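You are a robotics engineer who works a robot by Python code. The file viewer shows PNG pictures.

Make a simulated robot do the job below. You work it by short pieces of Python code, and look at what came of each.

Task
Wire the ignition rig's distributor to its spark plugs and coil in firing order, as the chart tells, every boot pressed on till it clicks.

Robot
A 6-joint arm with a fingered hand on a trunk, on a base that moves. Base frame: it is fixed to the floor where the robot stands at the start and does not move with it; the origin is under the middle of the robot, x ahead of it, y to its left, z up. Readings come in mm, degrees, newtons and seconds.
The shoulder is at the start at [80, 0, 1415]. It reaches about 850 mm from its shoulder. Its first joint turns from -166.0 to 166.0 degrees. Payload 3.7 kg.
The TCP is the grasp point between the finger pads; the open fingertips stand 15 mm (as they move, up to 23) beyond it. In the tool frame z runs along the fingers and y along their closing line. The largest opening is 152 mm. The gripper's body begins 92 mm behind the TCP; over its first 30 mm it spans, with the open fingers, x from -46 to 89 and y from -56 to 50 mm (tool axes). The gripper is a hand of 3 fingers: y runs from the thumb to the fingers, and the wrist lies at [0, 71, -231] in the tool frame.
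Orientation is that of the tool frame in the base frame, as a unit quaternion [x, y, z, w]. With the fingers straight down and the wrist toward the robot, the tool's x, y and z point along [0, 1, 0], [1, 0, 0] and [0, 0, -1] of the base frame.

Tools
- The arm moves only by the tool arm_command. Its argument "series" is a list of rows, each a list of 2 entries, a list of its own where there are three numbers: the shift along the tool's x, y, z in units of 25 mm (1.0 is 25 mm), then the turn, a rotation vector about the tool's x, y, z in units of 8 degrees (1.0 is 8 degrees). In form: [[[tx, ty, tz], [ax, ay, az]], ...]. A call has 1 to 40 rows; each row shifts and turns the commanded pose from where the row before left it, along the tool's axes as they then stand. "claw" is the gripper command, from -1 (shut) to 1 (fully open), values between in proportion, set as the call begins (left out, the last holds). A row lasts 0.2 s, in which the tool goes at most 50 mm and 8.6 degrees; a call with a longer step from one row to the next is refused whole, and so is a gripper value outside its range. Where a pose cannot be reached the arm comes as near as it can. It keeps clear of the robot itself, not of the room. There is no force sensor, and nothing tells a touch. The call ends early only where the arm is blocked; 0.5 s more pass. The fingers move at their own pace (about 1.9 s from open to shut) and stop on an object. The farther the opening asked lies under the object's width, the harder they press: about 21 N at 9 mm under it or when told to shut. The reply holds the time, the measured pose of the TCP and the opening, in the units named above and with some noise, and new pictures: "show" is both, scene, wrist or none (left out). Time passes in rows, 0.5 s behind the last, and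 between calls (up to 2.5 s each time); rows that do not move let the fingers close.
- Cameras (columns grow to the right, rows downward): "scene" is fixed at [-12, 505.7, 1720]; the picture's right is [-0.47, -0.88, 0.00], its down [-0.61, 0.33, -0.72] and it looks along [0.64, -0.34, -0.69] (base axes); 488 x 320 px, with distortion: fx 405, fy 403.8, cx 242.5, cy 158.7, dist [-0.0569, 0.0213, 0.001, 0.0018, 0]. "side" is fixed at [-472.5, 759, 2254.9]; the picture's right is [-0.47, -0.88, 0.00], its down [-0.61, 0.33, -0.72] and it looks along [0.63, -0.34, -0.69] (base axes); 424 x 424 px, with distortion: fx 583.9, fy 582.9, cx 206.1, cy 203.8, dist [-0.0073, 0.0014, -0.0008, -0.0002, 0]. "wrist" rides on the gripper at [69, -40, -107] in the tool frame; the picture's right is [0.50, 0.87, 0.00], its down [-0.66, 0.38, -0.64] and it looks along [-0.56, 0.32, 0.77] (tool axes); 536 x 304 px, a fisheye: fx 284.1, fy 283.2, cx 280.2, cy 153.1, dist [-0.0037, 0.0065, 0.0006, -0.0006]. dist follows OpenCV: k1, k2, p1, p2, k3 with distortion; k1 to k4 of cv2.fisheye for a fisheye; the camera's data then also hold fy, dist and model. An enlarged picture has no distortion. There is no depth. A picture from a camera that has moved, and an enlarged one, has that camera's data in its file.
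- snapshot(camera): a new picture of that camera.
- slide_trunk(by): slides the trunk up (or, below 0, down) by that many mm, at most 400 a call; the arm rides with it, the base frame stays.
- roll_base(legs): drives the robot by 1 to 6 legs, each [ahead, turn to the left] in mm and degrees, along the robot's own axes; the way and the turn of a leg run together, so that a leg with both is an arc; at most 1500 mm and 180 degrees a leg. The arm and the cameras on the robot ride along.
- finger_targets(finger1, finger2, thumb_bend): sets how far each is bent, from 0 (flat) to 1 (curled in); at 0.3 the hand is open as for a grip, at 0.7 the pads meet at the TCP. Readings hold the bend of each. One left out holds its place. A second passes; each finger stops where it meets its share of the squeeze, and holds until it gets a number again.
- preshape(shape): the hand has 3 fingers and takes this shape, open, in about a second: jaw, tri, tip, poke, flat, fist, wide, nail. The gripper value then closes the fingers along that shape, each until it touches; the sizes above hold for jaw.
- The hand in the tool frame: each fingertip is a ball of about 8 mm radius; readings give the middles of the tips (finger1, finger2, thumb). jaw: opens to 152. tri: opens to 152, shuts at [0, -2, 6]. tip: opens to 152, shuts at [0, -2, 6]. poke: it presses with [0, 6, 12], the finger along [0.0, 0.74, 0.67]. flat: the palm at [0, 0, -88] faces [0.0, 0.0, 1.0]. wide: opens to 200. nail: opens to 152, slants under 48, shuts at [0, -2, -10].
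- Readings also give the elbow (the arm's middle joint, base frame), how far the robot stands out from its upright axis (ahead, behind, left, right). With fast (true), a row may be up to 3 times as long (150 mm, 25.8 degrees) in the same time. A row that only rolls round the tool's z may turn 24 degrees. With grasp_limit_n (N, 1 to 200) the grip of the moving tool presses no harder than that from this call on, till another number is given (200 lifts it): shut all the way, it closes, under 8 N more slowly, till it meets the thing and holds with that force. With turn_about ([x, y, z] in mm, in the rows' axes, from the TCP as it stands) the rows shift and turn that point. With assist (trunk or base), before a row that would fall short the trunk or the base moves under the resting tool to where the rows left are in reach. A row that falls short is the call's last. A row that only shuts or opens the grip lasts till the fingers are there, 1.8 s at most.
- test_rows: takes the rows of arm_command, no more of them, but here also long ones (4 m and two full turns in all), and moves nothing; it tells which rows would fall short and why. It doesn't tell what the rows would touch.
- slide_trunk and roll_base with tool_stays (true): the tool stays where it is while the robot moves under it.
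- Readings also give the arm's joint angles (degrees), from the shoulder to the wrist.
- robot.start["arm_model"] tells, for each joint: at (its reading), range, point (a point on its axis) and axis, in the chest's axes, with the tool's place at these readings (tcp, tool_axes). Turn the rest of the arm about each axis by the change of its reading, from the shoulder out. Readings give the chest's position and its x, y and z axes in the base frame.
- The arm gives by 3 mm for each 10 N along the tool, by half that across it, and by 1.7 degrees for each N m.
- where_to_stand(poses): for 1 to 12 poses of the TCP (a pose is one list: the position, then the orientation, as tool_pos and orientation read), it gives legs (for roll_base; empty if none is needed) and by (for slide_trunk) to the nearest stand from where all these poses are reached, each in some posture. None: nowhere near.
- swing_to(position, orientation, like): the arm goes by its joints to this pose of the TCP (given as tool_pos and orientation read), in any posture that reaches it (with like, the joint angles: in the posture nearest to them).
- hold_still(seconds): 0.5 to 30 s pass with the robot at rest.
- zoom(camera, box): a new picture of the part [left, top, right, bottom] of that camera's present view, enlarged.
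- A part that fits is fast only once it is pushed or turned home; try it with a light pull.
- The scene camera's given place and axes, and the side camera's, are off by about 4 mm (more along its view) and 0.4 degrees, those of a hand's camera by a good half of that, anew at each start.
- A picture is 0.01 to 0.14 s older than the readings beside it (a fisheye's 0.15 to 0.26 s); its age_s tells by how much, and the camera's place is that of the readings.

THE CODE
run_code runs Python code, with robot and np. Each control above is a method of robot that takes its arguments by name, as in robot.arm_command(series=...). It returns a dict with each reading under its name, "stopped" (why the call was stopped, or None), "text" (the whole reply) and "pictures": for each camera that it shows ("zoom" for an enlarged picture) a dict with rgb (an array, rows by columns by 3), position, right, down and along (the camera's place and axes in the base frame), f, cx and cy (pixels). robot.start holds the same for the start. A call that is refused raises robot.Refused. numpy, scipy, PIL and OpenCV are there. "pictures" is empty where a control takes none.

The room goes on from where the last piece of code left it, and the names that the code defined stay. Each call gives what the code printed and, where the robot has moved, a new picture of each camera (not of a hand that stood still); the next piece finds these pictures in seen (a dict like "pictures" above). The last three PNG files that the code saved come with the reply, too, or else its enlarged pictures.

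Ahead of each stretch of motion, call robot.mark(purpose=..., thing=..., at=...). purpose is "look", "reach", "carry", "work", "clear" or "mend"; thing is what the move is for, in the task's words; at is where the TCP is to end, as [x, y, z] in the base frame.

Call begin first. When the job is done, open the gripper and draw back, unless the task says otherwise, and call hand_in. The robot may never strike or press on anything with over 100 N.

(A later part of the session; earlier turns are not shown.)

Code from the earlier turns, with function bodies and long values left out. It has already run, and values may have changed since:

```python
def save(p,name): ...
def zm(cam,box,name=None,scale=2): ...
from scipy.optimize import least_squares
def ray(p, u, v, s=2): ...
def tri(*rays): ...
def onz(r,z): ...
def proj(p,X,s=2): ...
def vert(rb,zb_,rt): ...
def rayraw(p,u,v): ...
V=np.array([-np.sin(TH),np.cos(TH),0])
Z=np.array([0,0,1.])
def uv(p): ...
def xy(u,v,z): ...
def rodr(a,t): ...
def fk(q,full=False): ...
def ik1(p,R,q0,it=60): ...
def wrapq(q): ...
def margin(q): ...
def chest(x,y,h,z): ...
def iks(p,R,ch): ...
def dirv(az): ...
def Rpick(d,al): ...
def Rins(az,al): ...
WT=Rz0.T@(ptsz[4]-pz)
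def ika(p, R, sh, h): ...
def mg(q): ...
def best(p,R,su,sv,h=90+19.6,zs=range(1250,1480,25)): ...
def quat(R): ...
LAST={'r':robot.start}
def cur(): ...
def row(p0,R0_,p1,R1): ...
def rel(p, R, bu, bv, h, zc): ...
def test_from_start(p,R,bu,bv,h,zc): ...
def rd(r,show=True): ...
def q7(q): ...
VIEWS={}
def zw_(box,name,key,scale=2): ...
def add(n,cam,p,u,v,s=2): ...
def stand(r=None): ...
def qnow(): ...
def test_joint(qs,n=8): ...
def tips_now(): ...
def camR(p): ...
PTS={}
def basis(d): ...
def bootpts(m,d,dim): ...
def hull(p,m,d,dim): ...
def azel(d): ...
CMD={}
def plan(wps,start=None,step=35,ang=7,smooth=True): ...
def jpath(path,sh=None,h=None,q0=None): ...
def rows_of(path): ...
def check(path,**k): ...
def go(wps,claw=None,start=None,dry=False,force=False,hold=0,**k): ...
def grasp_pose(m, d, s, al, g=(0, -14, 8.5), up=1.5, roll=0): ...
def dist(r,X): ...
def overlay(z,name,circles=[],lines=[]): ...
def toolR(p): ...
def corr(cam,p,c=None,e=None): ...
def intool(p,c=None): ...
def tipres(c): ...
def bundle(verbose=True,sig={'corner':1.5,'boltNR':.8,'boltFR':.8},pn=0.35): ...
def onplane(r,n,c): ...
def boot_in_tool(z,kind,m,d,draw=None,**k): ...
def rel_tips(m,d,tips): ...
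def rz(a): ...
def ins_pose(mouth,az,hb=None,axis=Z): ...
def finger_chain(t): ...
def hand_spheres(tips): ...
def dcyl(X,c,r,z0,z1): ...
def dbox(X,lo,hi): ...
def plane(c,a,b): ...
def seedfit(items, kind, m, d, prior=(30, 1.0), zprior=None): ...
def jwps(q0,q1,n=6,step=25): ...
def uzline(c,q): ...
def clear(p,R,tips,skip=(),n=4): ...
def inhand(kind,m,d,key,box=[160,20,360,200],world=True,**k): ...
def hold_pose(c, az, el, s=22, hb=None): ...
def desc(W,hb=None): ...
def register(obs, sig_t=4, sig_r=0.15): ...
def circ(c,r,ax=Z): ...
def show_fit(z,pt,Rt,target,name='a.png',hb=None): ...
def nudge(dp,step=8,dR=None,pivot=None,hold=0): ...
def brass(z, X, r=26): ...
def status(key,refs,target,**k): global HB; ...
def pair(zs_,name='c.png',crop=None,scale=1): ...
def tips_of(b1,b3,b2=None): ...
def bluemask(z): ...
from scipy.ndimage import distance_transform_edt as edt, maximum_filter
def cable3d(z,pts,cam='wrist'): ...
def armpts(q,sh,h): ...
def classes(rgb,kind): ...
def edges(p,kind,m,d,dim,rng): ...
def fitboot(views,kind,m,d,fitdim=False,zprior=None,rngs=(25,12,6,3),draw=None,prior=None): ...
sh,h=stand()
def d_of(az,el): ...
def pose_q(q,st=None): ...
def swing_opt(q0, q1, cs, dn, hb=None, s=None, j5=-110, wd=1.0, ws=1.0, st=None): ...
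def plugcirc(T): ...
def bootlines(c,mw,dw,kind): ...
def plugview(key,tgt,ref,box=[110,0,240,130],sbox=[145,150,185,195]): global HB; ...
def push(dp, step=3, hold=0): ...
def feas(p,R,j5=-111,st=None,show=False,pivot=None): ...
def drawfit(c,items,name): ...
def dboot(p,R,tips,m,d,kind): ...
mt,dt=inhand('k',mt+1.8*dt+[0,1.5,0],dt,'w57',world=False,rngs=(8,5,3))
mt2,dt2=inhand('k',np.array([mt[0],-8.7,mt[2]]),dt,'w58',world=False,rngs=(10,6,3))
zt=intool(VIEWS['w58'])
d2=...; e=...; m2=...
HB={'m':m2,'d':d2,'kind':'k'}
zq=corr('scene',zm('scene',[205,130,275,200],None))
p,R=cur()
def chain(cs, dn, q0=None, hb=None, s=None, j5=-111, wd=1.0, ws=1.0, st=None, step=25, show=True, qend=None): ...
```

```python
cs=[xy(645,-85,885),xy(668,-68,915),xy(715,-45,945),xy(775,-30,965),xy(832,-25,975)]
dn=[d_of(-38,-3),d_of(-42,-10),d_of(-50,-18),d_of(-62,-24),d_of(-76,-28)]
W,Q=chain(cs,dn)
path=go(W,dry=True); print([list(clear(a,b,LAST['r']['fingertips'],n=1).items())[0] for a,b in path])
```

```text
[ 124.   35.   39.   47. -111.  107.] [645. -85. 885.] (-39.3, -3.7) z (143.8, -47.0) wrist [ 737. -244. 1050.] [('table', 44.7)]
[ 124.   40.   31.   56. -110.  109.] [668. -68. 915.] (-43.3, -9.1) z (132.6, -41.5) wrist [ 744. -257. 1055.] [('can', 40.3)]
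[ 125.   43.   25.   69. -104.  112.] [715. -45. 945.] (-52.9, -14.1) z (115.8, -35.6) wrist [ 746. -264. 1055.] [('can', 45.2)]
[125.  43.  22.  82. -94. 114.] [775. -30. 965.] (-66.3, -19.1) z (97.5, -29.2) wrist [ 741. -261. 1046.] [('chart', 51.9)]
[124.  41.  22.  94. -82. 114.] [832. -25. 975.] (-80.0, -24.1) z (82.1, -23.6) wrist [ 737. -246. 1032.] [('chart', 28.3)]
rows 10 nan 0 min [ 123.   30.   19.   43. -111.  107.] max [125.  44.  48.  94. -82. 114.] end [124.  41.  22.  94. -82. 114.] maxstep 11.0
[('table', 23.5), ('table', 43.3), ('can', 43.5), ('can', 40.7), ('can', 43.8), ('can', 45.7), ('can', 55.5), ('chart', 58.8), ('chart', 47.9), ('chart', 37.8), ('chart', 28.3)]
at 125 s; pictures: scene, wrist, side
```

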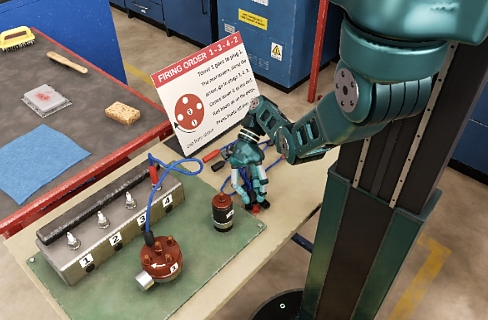

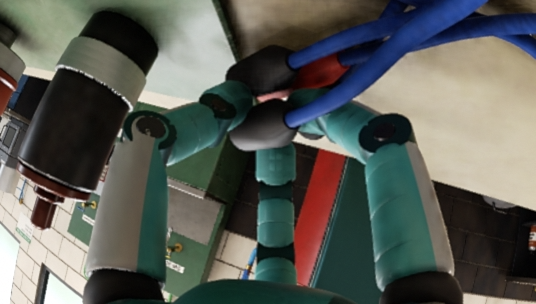

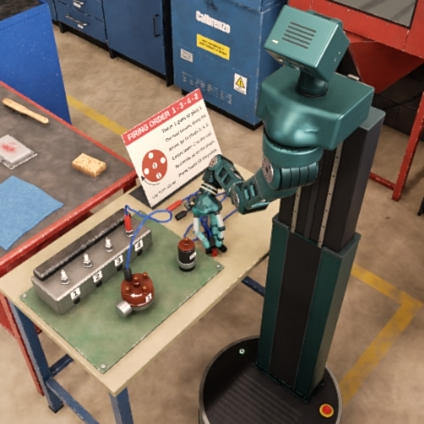

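```python
robot.mark(purpose='carry',thing='coil lead out of the pile, to centre tower C',at=W[-1][0].round().tolist())
go([(a,b,16) for a,b,_ in W],ang=5)
zm('scene',[180,115,300,225],'b.png'); zm('side',[140,170,250,270],'c.png')
mt2,dt2=inhand('k',HB['m'],HB['d'],'w59',world=False,rngs=(10,6,3))
```

```text
rows 16 nan 0 min [ 123.   30.   20.   43. -111.  107.] max [125.  44.  48.  94. -82. 114.] end [124.  41.  22.  94. -82. 114.] maxstep 6.0
t 129.0 stop None pos [791.9, 252.7, 972.3] uv [830.8 -27.6 972.3] q [123.4, 41.9, 0.0, 21.0, 94.4, -81.5, 113.9] bend [0.67, 0.65, 0.66] tips [[12.3, 6.3, 7.1], [-14.7, 8.4, 8.2], [0.7, -21.4, 8.5]] w 14.8 chest [347.5, 39.7, 1413.6] base [348.9, 37.2, 111.5]
   err uv [2.45, 3.3, -0.99] rot(tool) [-0.23, -0.0, -0.1]
tool mouth [-14.9 -15.3  13.8] dir [0.69, 0.341, -0.638] lean 39.6 yaw 26.3 [(23, 13)] 0.35 | world [838.8  -7.5 985.7] (-93.2, -26.5)
tips (station, distance, depth) [[30.4, 18.0, 13.5], [11.8, 21.3, -4.0], [12.1, 12.8, 6.7]]
at 129 s; pictures: scene, wrist, side, b.png, c.png, a.png
```

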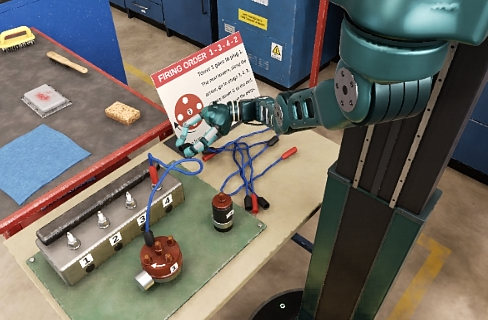

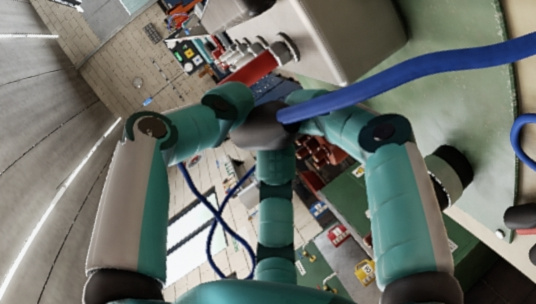

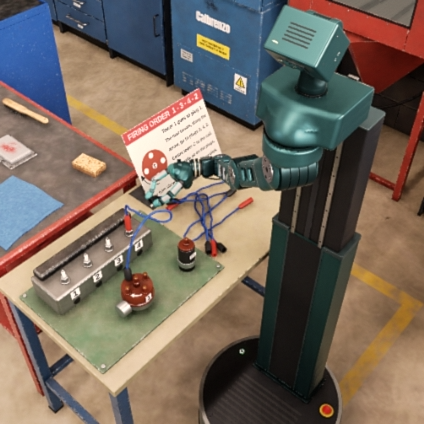

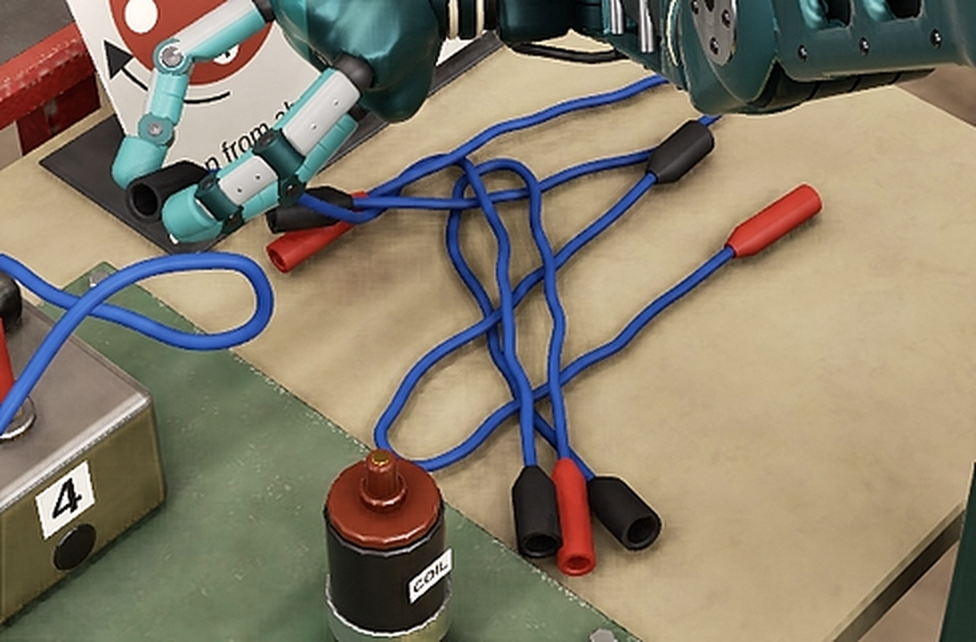

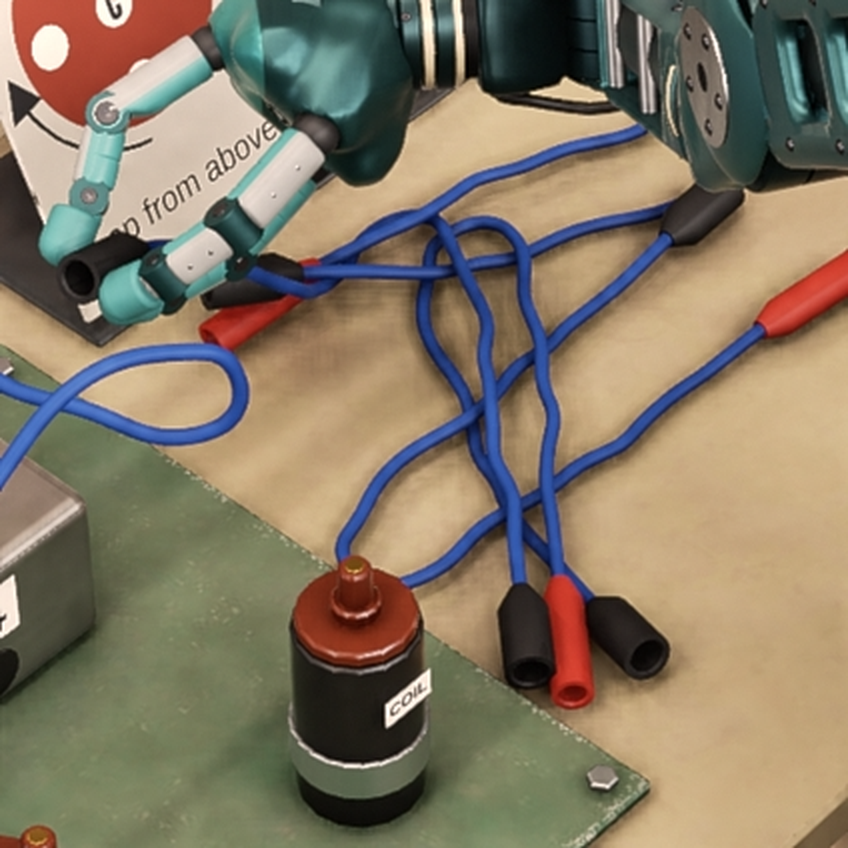

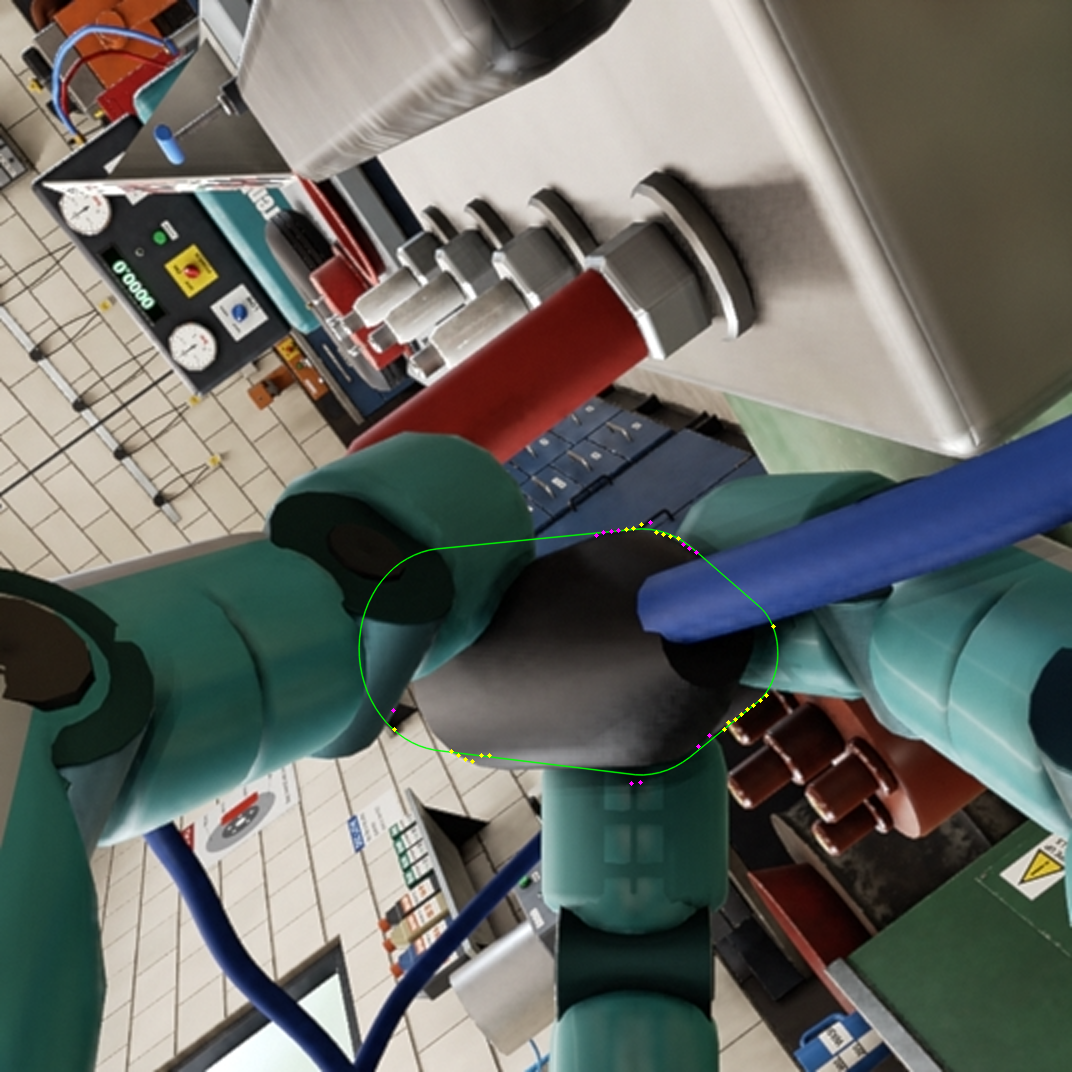

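```python
zm('scene',[200,135,250,170],'a.png'); zm('side',[160,188,200,218],'b.png'); zw_([380,0,536,160],'c.png','w60');
```

```text
at 129 s; pictures: a.png, b.png, c.png
```

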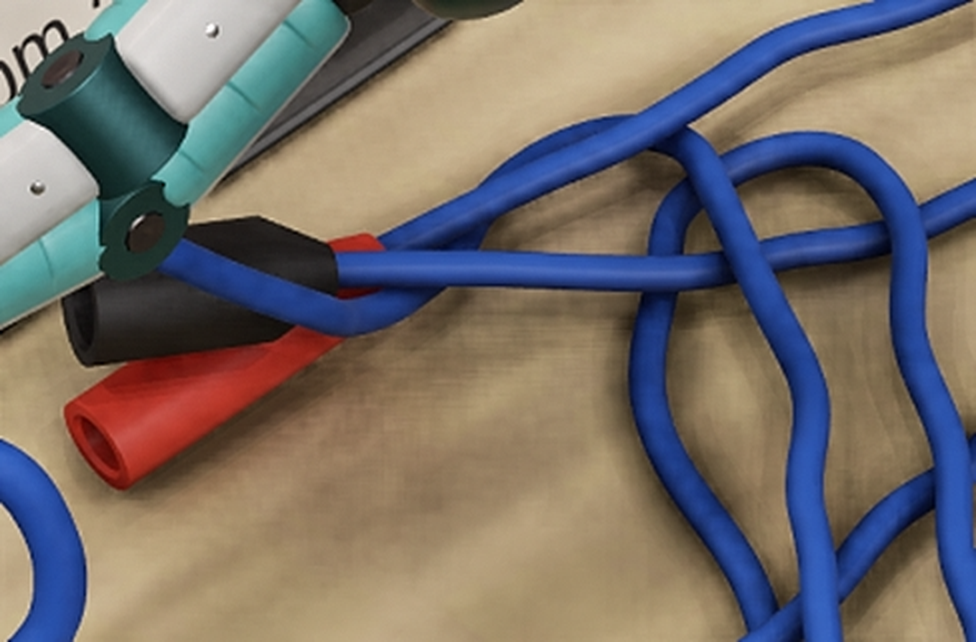

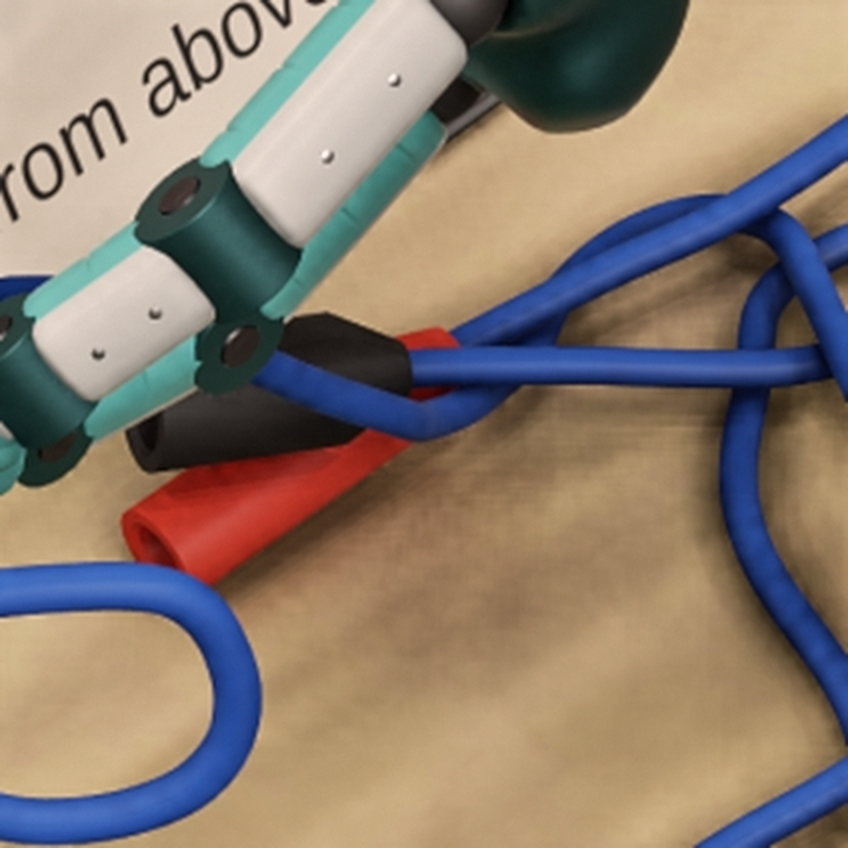

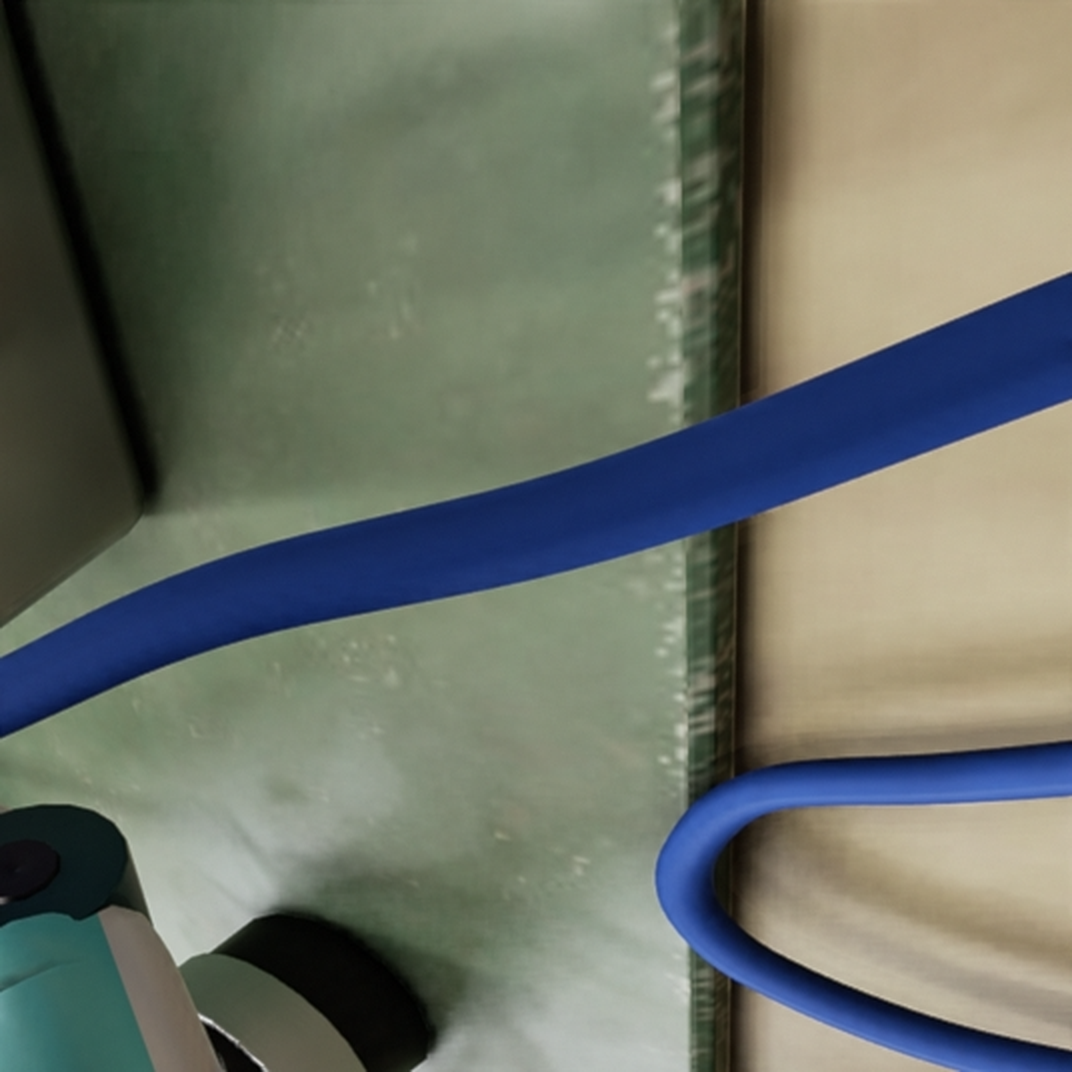

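```python
zE=zm('scene',[130,140,215,250],'a.png'); zE2=zm('side',[110,195,185,285],'b.png'); zw_([0,0,536,304],'c.png','w61');
```

```text
at 129 s; pictures: a.png, b.png, c.png
```

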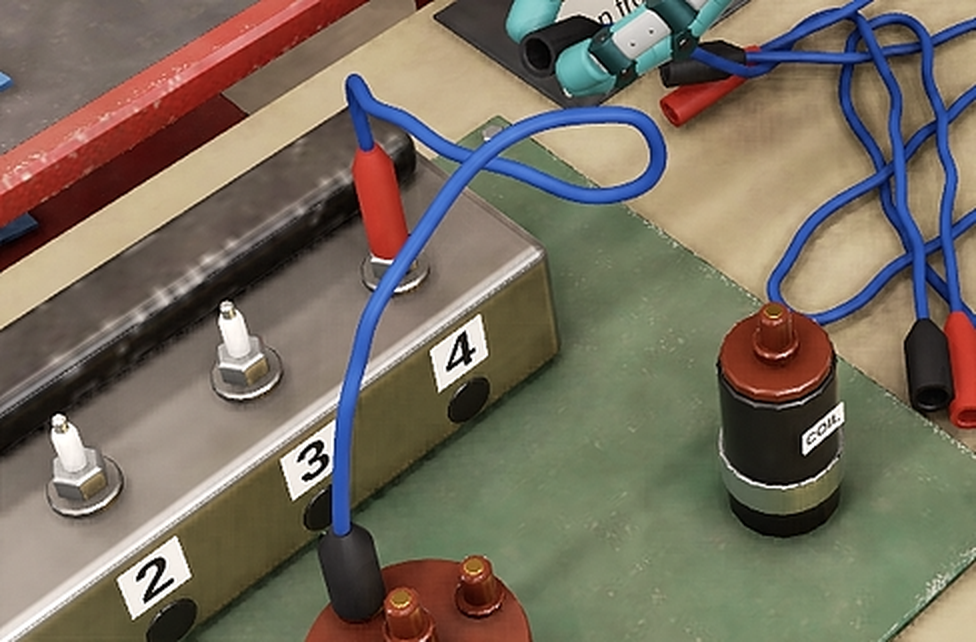

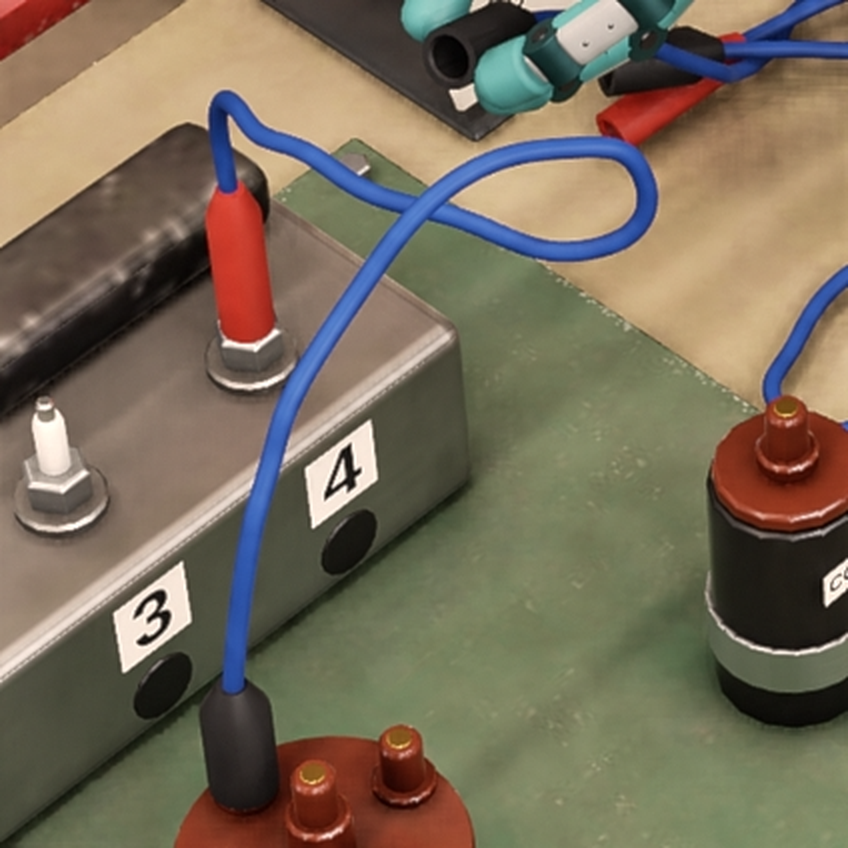

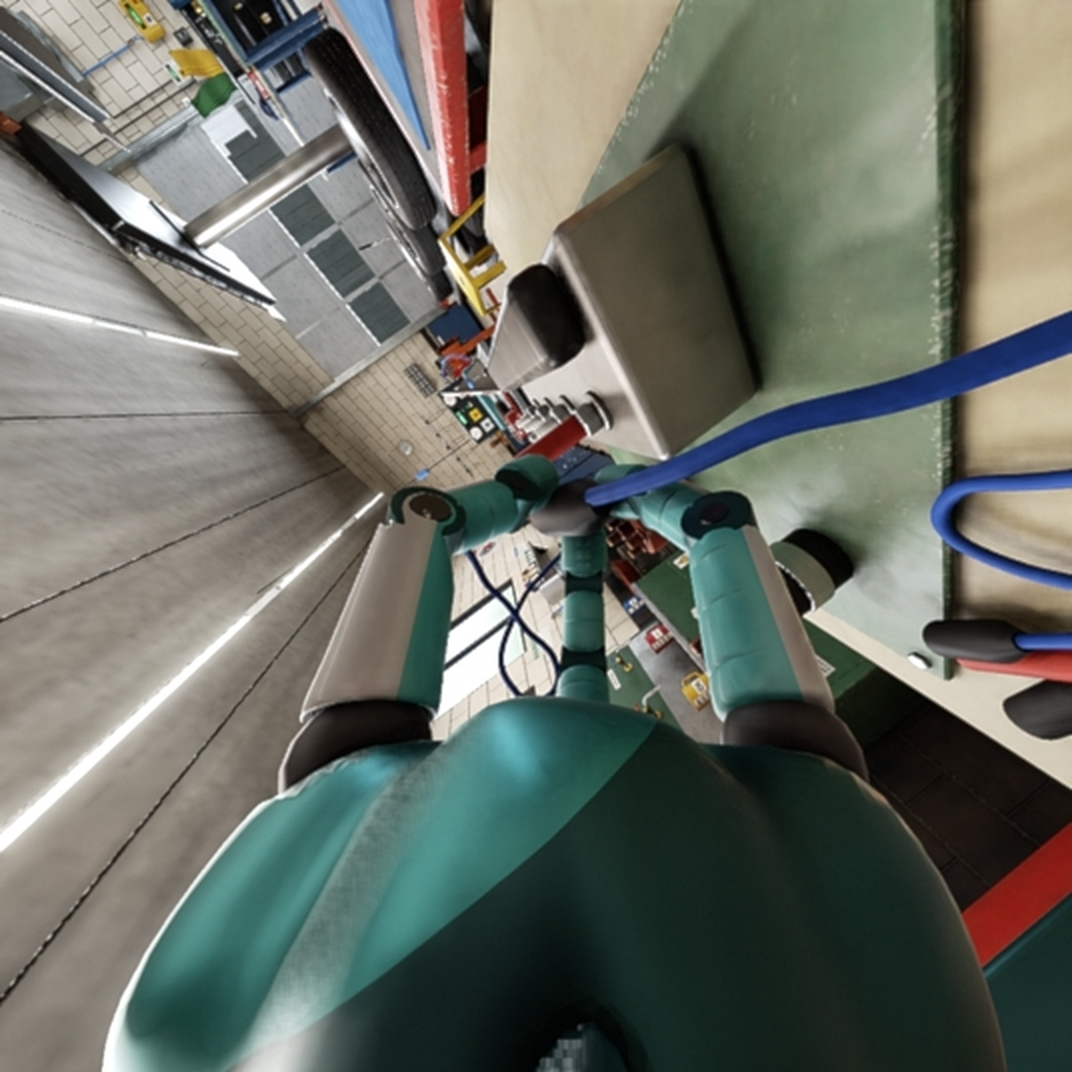

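```python
def recon(c,poly,others,zr=(820,1250),ends=(None,None),ds=14,ws=0.02):
    P=np.array(poly,float); L=np.r_[0,np.cumsum(np.linalg.norm(np.diff(P,axis=0),axis=1))]; s=np.linspace(0,L[-1],int(L[-1]/ds)+2)
    px=np.stack([np.interp(s,L,P[:,k]) for k in (0,1)],1); zs=np.arange(zr[0],zr[1],2.0)
    X=np.array([[onz(ray(c,a,b),z) for z in zs] for a,b in px]); C=np.zeros(X.shape[:2])
    for o,wt in others:
        mk=bluemask(o); im=np.asarray(o['rgb'],float); tl=classes(o['rgb'],'k')[2]&~mk; D=edt(~mk)
        q=proj(o,X.reshape(-1,3),1); dep=(X.reshape(-1,3)-o['position'])@o['along']; H,W=mk.shape
        ok=(dep>10)&(q[:,0]>0)&(q[:,1]>0)&(q[:,0]<W-1)&(q[:,1]<H-1); qi=np.round(np.where(ok[:,None],q,0)).astype(int)
        e=np.minimum(D[qi[:,1],qi[:,0]]*dep/o['f'],12); e=np.where(tl[qi[:,1],qi[:,0]],np.minimum(e,5),e); e=np.where(ok,e,5); C+=wt*e.reshape(C.shape)
    for i,z in zip((0,-1),ends):
        if z is not None: C[i]+=np.abs(zs-z)*3
    T=ws*(zs[:,None]-zs[None])**2; A=C[0].copy(); B=[]
    for i in range(1,len(px)):
        M=A[:,None]+T; B.append(M.argmin(0)); A=M.min(0)+C[i]
    j=[int(A.argmin())]
    for b in B[::-1]: j.append(int(b[j[-1]]))
    Y=X[np.arange(len(px)),j[::-1]]; Y[1:-1]=(Y[:-2]+2*Y[1:-1]+Y[2:])/4; print('length',round(np.linalg.norm(np.diff(Y,axis=0),axis=1).sum())); return Y
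cE=corr('scene',zE)
poly=[(342,530),(343,440),(352,375),(372,310),(410,250),(450,192),(495,146),(545,120),(600,114),(640,122),(660,150),(650,182),(615,197),(570,193),(520,172),(470,158),(440,145),(405,121),(370,104),(354,80),(353,105),(366,148)]
CAB={'e':recon(cE,poly,[(corr('wrist',VIEWS['w61']),1),(corr('wrist',VIEWS['w53']),0.5),(corr('side',zE2),1.5)],ends=(961,993))}
print(uv(CAB['e'][::4]).round())
```

```text
length 619
[[ 697.  219.  962.]
 [ 707.  208.  978.]
 [ 709.  199. 1002.]
 [ 714.  187. 1021.]
 [ 719.  172. 1036.]
 [ 702.  165. 1070.]
 [ 701.  149. 1082.]
 [ 719.  119. 1072.]
 [ 728.   91. 1064.]
 [ 731.   62. 1054.]
 [ 718.   44. 1050.]
 [ 669.   64. 1082.]
 [ 668.   75. 1066.]
 [ 683.   91. 1064.]
 [ 703.   99. 1066.]
 [ 725.  108. 1068.]
 [ 751.  112. 1066.]
 [ 777.  115. 1067.]
 [ 828.   96. 1030.]
 [ 833.   93.  992.]]
at 129 s; pictures: none, as the robot has not moved
```

```python
def cabclear(p,R,tips=None):
    X,r=hand_spheres(tips or LAST['r']['fingertips']); X=p+X@R.T
    return {k:round(float((np.linalg.norm(X[:,None]-C[None],axis=2).min(1)-r-3.5).min())) for k,C in CAB.items()}
cs=[xy(834,2,1005),xy(826,22,1050),xy(815,30,1105),xy(805,25,1160)]
dn=[d_of(-80,-30),d_of(-80,-38),d_of(-78,-46),d_of(-76,-54)]
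W,Q=chain(cs,dn); print([cabclear(a,b) for a,b,_ in W])
go([(a,b,15) for a,b,_ in W],ang=5)
zm('scene',[170,95,300,225],'b.png'); zm('side',[135,150,250,270],'c.png'); zw_([160,20,360,200],'a.png','w62');
```

```text
[120.  44.  22.  91. -82. 128.] [ 834.    2. 1005.] (-79.4, -30.4) z (90.9, -19.5) wrist [ 768. -231. 1056.] [('chart', 16.4)]
[118.  47.  22.  90. -86. 142.] [ 826.   22. 1050.] (-78.6, -38.8) z (99.5, -12.0) wrist [ 793. -221. 1081.] [('chart', 17.5)]
[117.  50.  22.  91. -93. 155.] [ 815.   30. 1105.] (-76.6, -46.8) z (107.2, -3.8) wrist [ 814. -217. 1110.] [('chart', 25.0)]
[116.  53.  22.  93. -99. 165.] [ 805.   25. 1160.] (-74.7, -53.9) z (113.4, 3.5) wrist [ 829. -220. 1138.] [('chart', 52.0)]
[{'e': 76}, {'e': 60}, {'e': 74}, {'e': 99}]
rows 14 nan 0 min [116.  43.  17.  90. -99. 112.] max [123.  53.  23.  95. -82. 165.] end [116.  53.  22.  93. -99. 165.] maxstep 7.0
t 132.3 stop None pos [748.4, 287.3, 1158.5] uv [ 801.4   19.6 1158.5] q [116.3, 51.1, 0.0, 27.5, 93.4, -98.3, 168.3] bend [0.67, 0.65, 0.67] tips [[11.6, 7.0, 7.8], [-14.7, 8.4, 8.2], [0.7, -21.4, 8.5]] w 14.7 chest [347.4, 39.6, 1413.6] base [348.9, 37.2, 111.5]
   err uv [-1.6, 0.85, 1.35] rot(tool) [-0.01, 0.29, 0.2]
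at 132 s; pictures: scene, wrist, side, b.png, c.png, a.png
```

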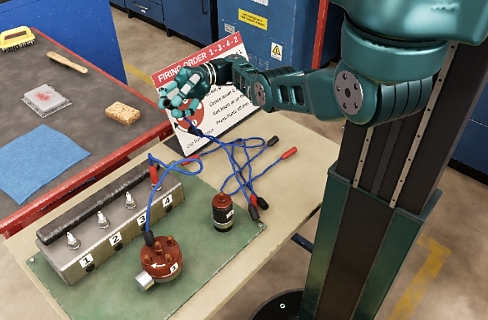

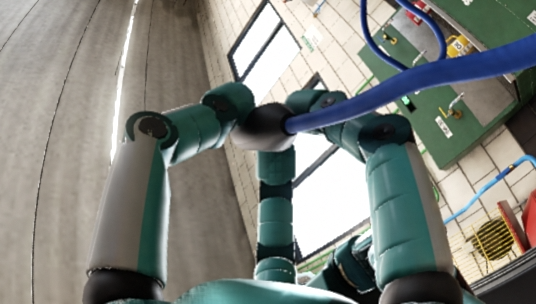

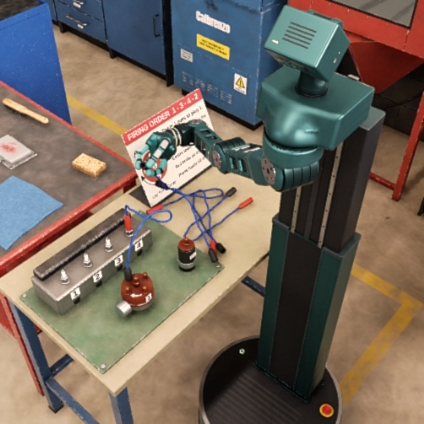

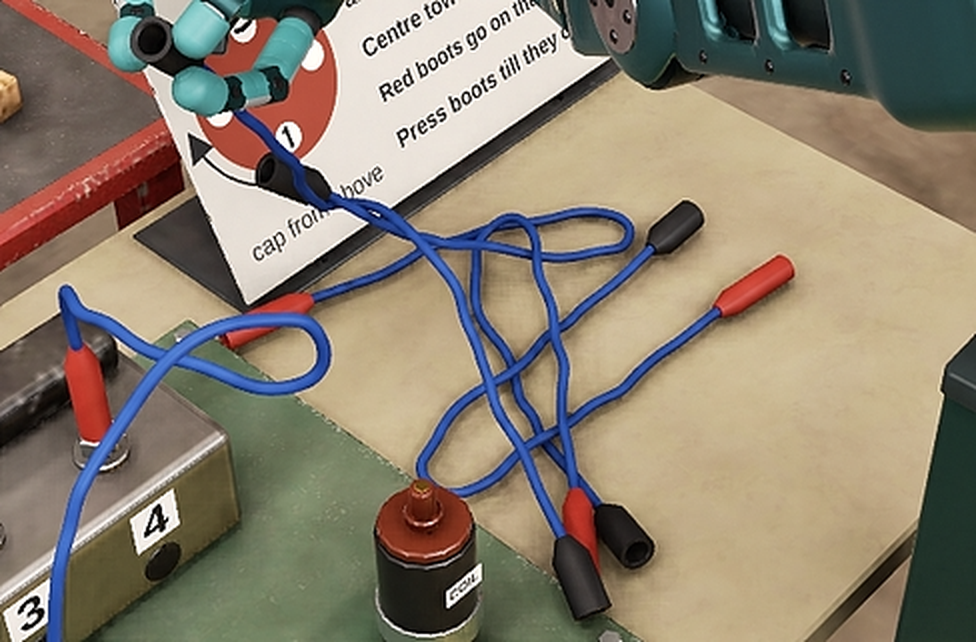

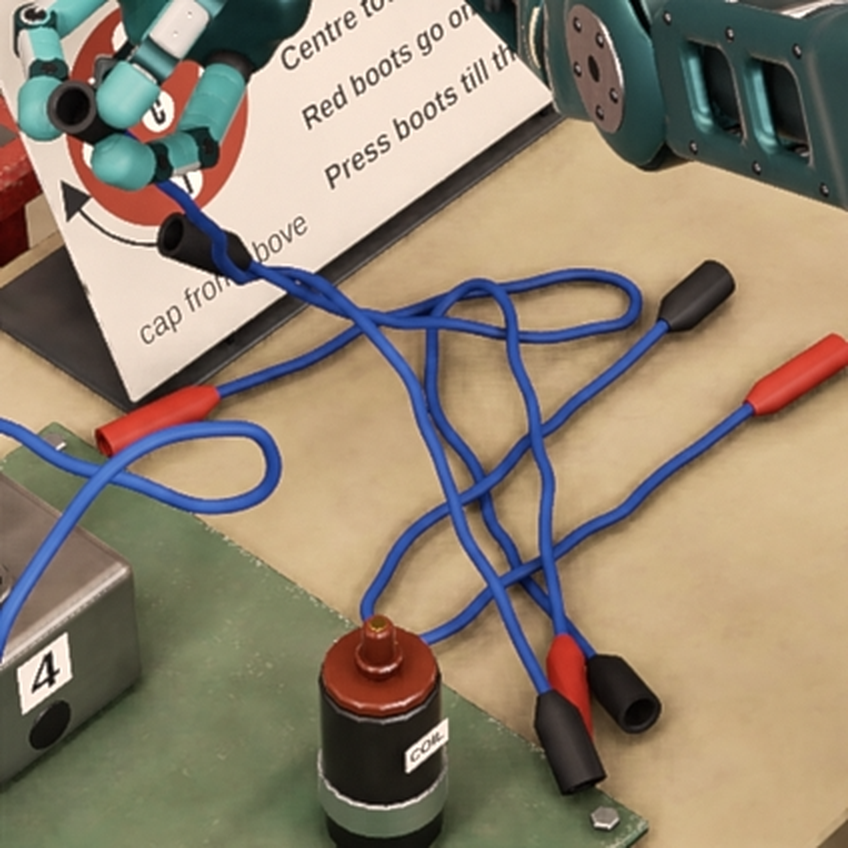

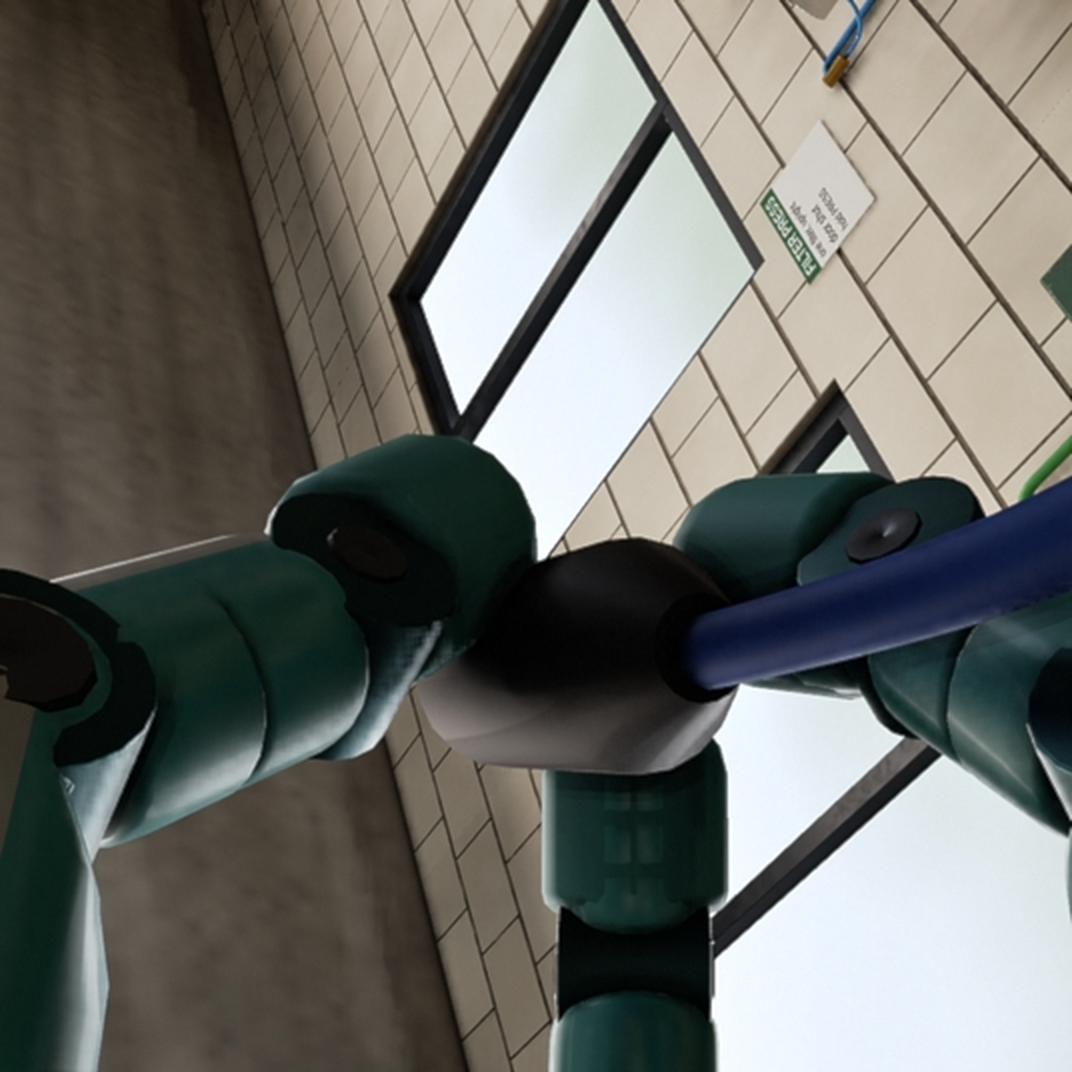

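```python
zA=zm('scene',[180,112,240,157],'a.png'); zB=zm('side',[150,168,200,210],'b.png'); zw_([440,0,536,110],'c.png','w63');
```

```text
at 132 s; pictures: a.png, b.png, c.png
```

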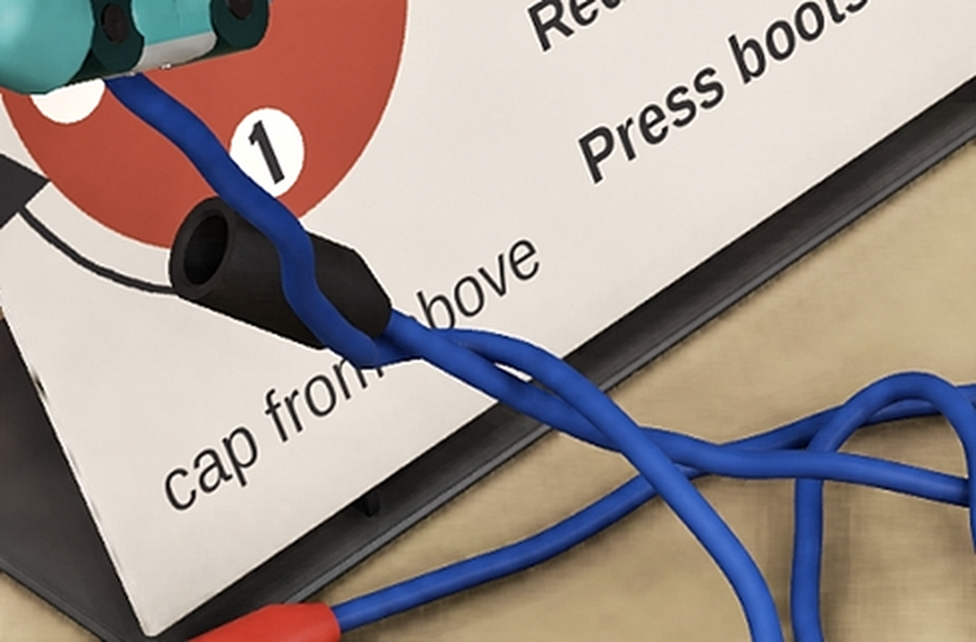

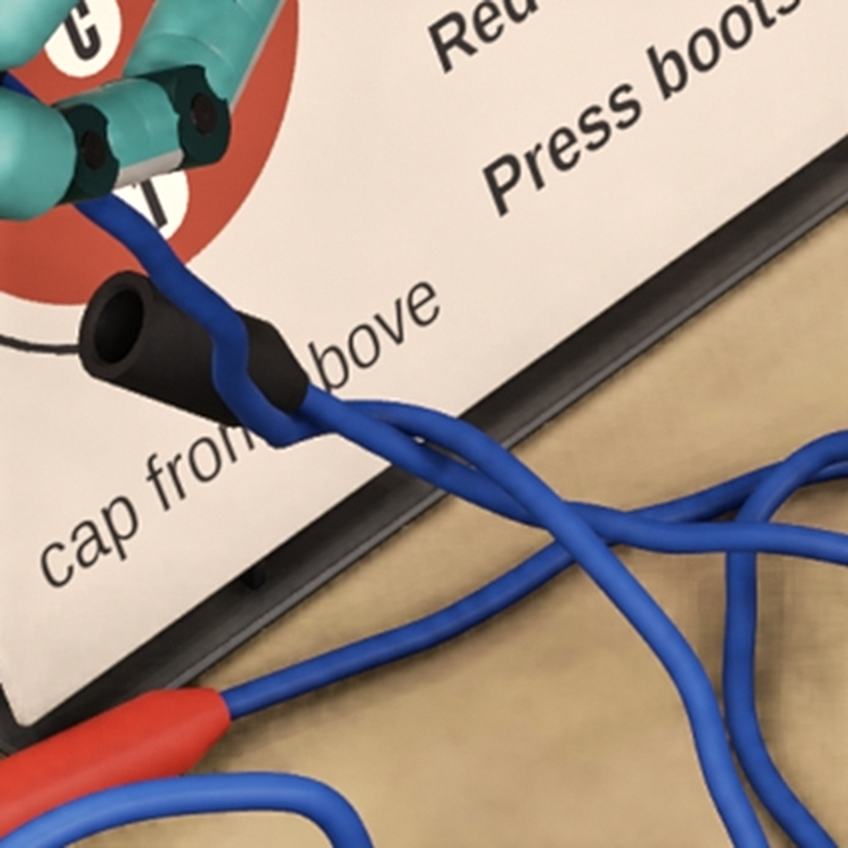

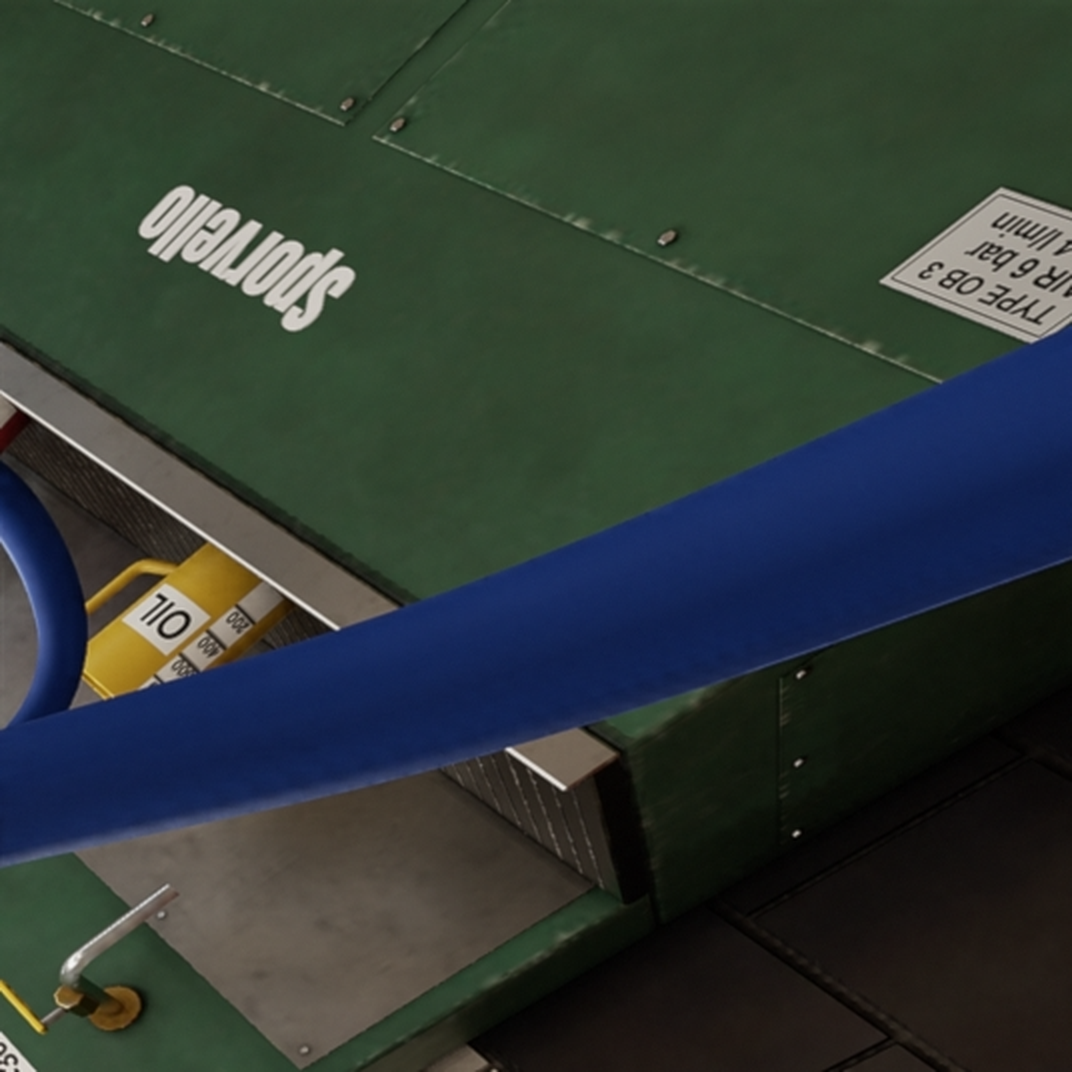

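```python
zt=intool(VIEWS['w62'])
m2,d2,e=seedfit([(zt,[(417,690),(436,735),(470,760),(530,770),(600,774),(660,770),(700,745),(732,700),(700,572),(670,545),(630,538),(580,548),(540,562)],(708,652),None)],'k',HB['m'],HB['d'],prior=(6,0.4))
print(m2,d2.round(3),e,np.degrees(np.arcsin(-d2[2])),np.degrees(np.arctan2(d2[1],d2[0])),rel_tips(m2,d2,LAST['r']['fingertips']))
drawfit(zt,[('k',m2,d2)],'a.png')
HB={'m':m2,'d':d2,'kind':'k'}
for az in (-60,-45,-30,-15,0,15,30):
    pi_,Ri=ins_pose(PTS['coil']-Z*21,az); q=ika(pi_,Ri,sh,h); p2,R2=ins_pose(PTS['coil']+Z*18,az); q2=ika(p2,R2,sh,h); print(az,q[0].round() if q else None,q2[0].round() if q2 else None,clear(pi_,Ri,LAST['r']['fingertips'],skip=('coil',),n=2),cabclear(pi_,Ri),cabclear(p2,R2))
```

```text
[-19.   -7.2  20.1] [ 0.7  0.1 -0.7] 0.94 43.70997898292623 10.88867295874287 [[32.1, 16.0, 12.5], [13.4, 14.9, -5.5], [20.0, 18.0, 5.4]]
-60 [ 57. -14. 125. -34. -71. 157.] [ 57. -11. 132. -32. -78. 151.] {'can': 10.2, 'chart': 44.0} {'e': 2} {'e': 7}
-45 [ 64. -21. 130. -18. -60. 137.] [ 64. -18. 137. -16. -69. 134.] {'can': 10.2, 'chart': 44.0} {'e': 1} {'e': 18}
-30 [ 78. -25. 133.   9. -56. 105.] [ 78. -23. 140.   8. -66. 107.] {'can': 10.2, 'chart': 44.0} {'e': 7} {'e': 29}
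-15 [ 96. -26. 133.  35. -68.  72.] [ 96. -24. 140.  33. -76.  77.] {'can': 10.2, 'chart': 44.0} {'e': 18} {'e': 40}
0 [111. -22. 130.  48. -88.  51.] [111. -20. 138.  49. -94.  58.] {'can': 10.2, 'chart': 44.0} {'e': 30} {'e': 48}
15 [ 119.  -15.  126.   55. -106.   39.] [ 119.  -13.  133.   57. -112.   47.] {'can': 10.2, 'chart': 49.0} {'e': 42} {'e': 44}
30 [ 122.   -7.  119.   58. -121.   30.] [ 122.   -5.  126.   63. -125.   39.] {'can': 10.2, 'chart': 49.0} {'e': 53} {'e': 40}
at 132 s; pictures: a.png
```

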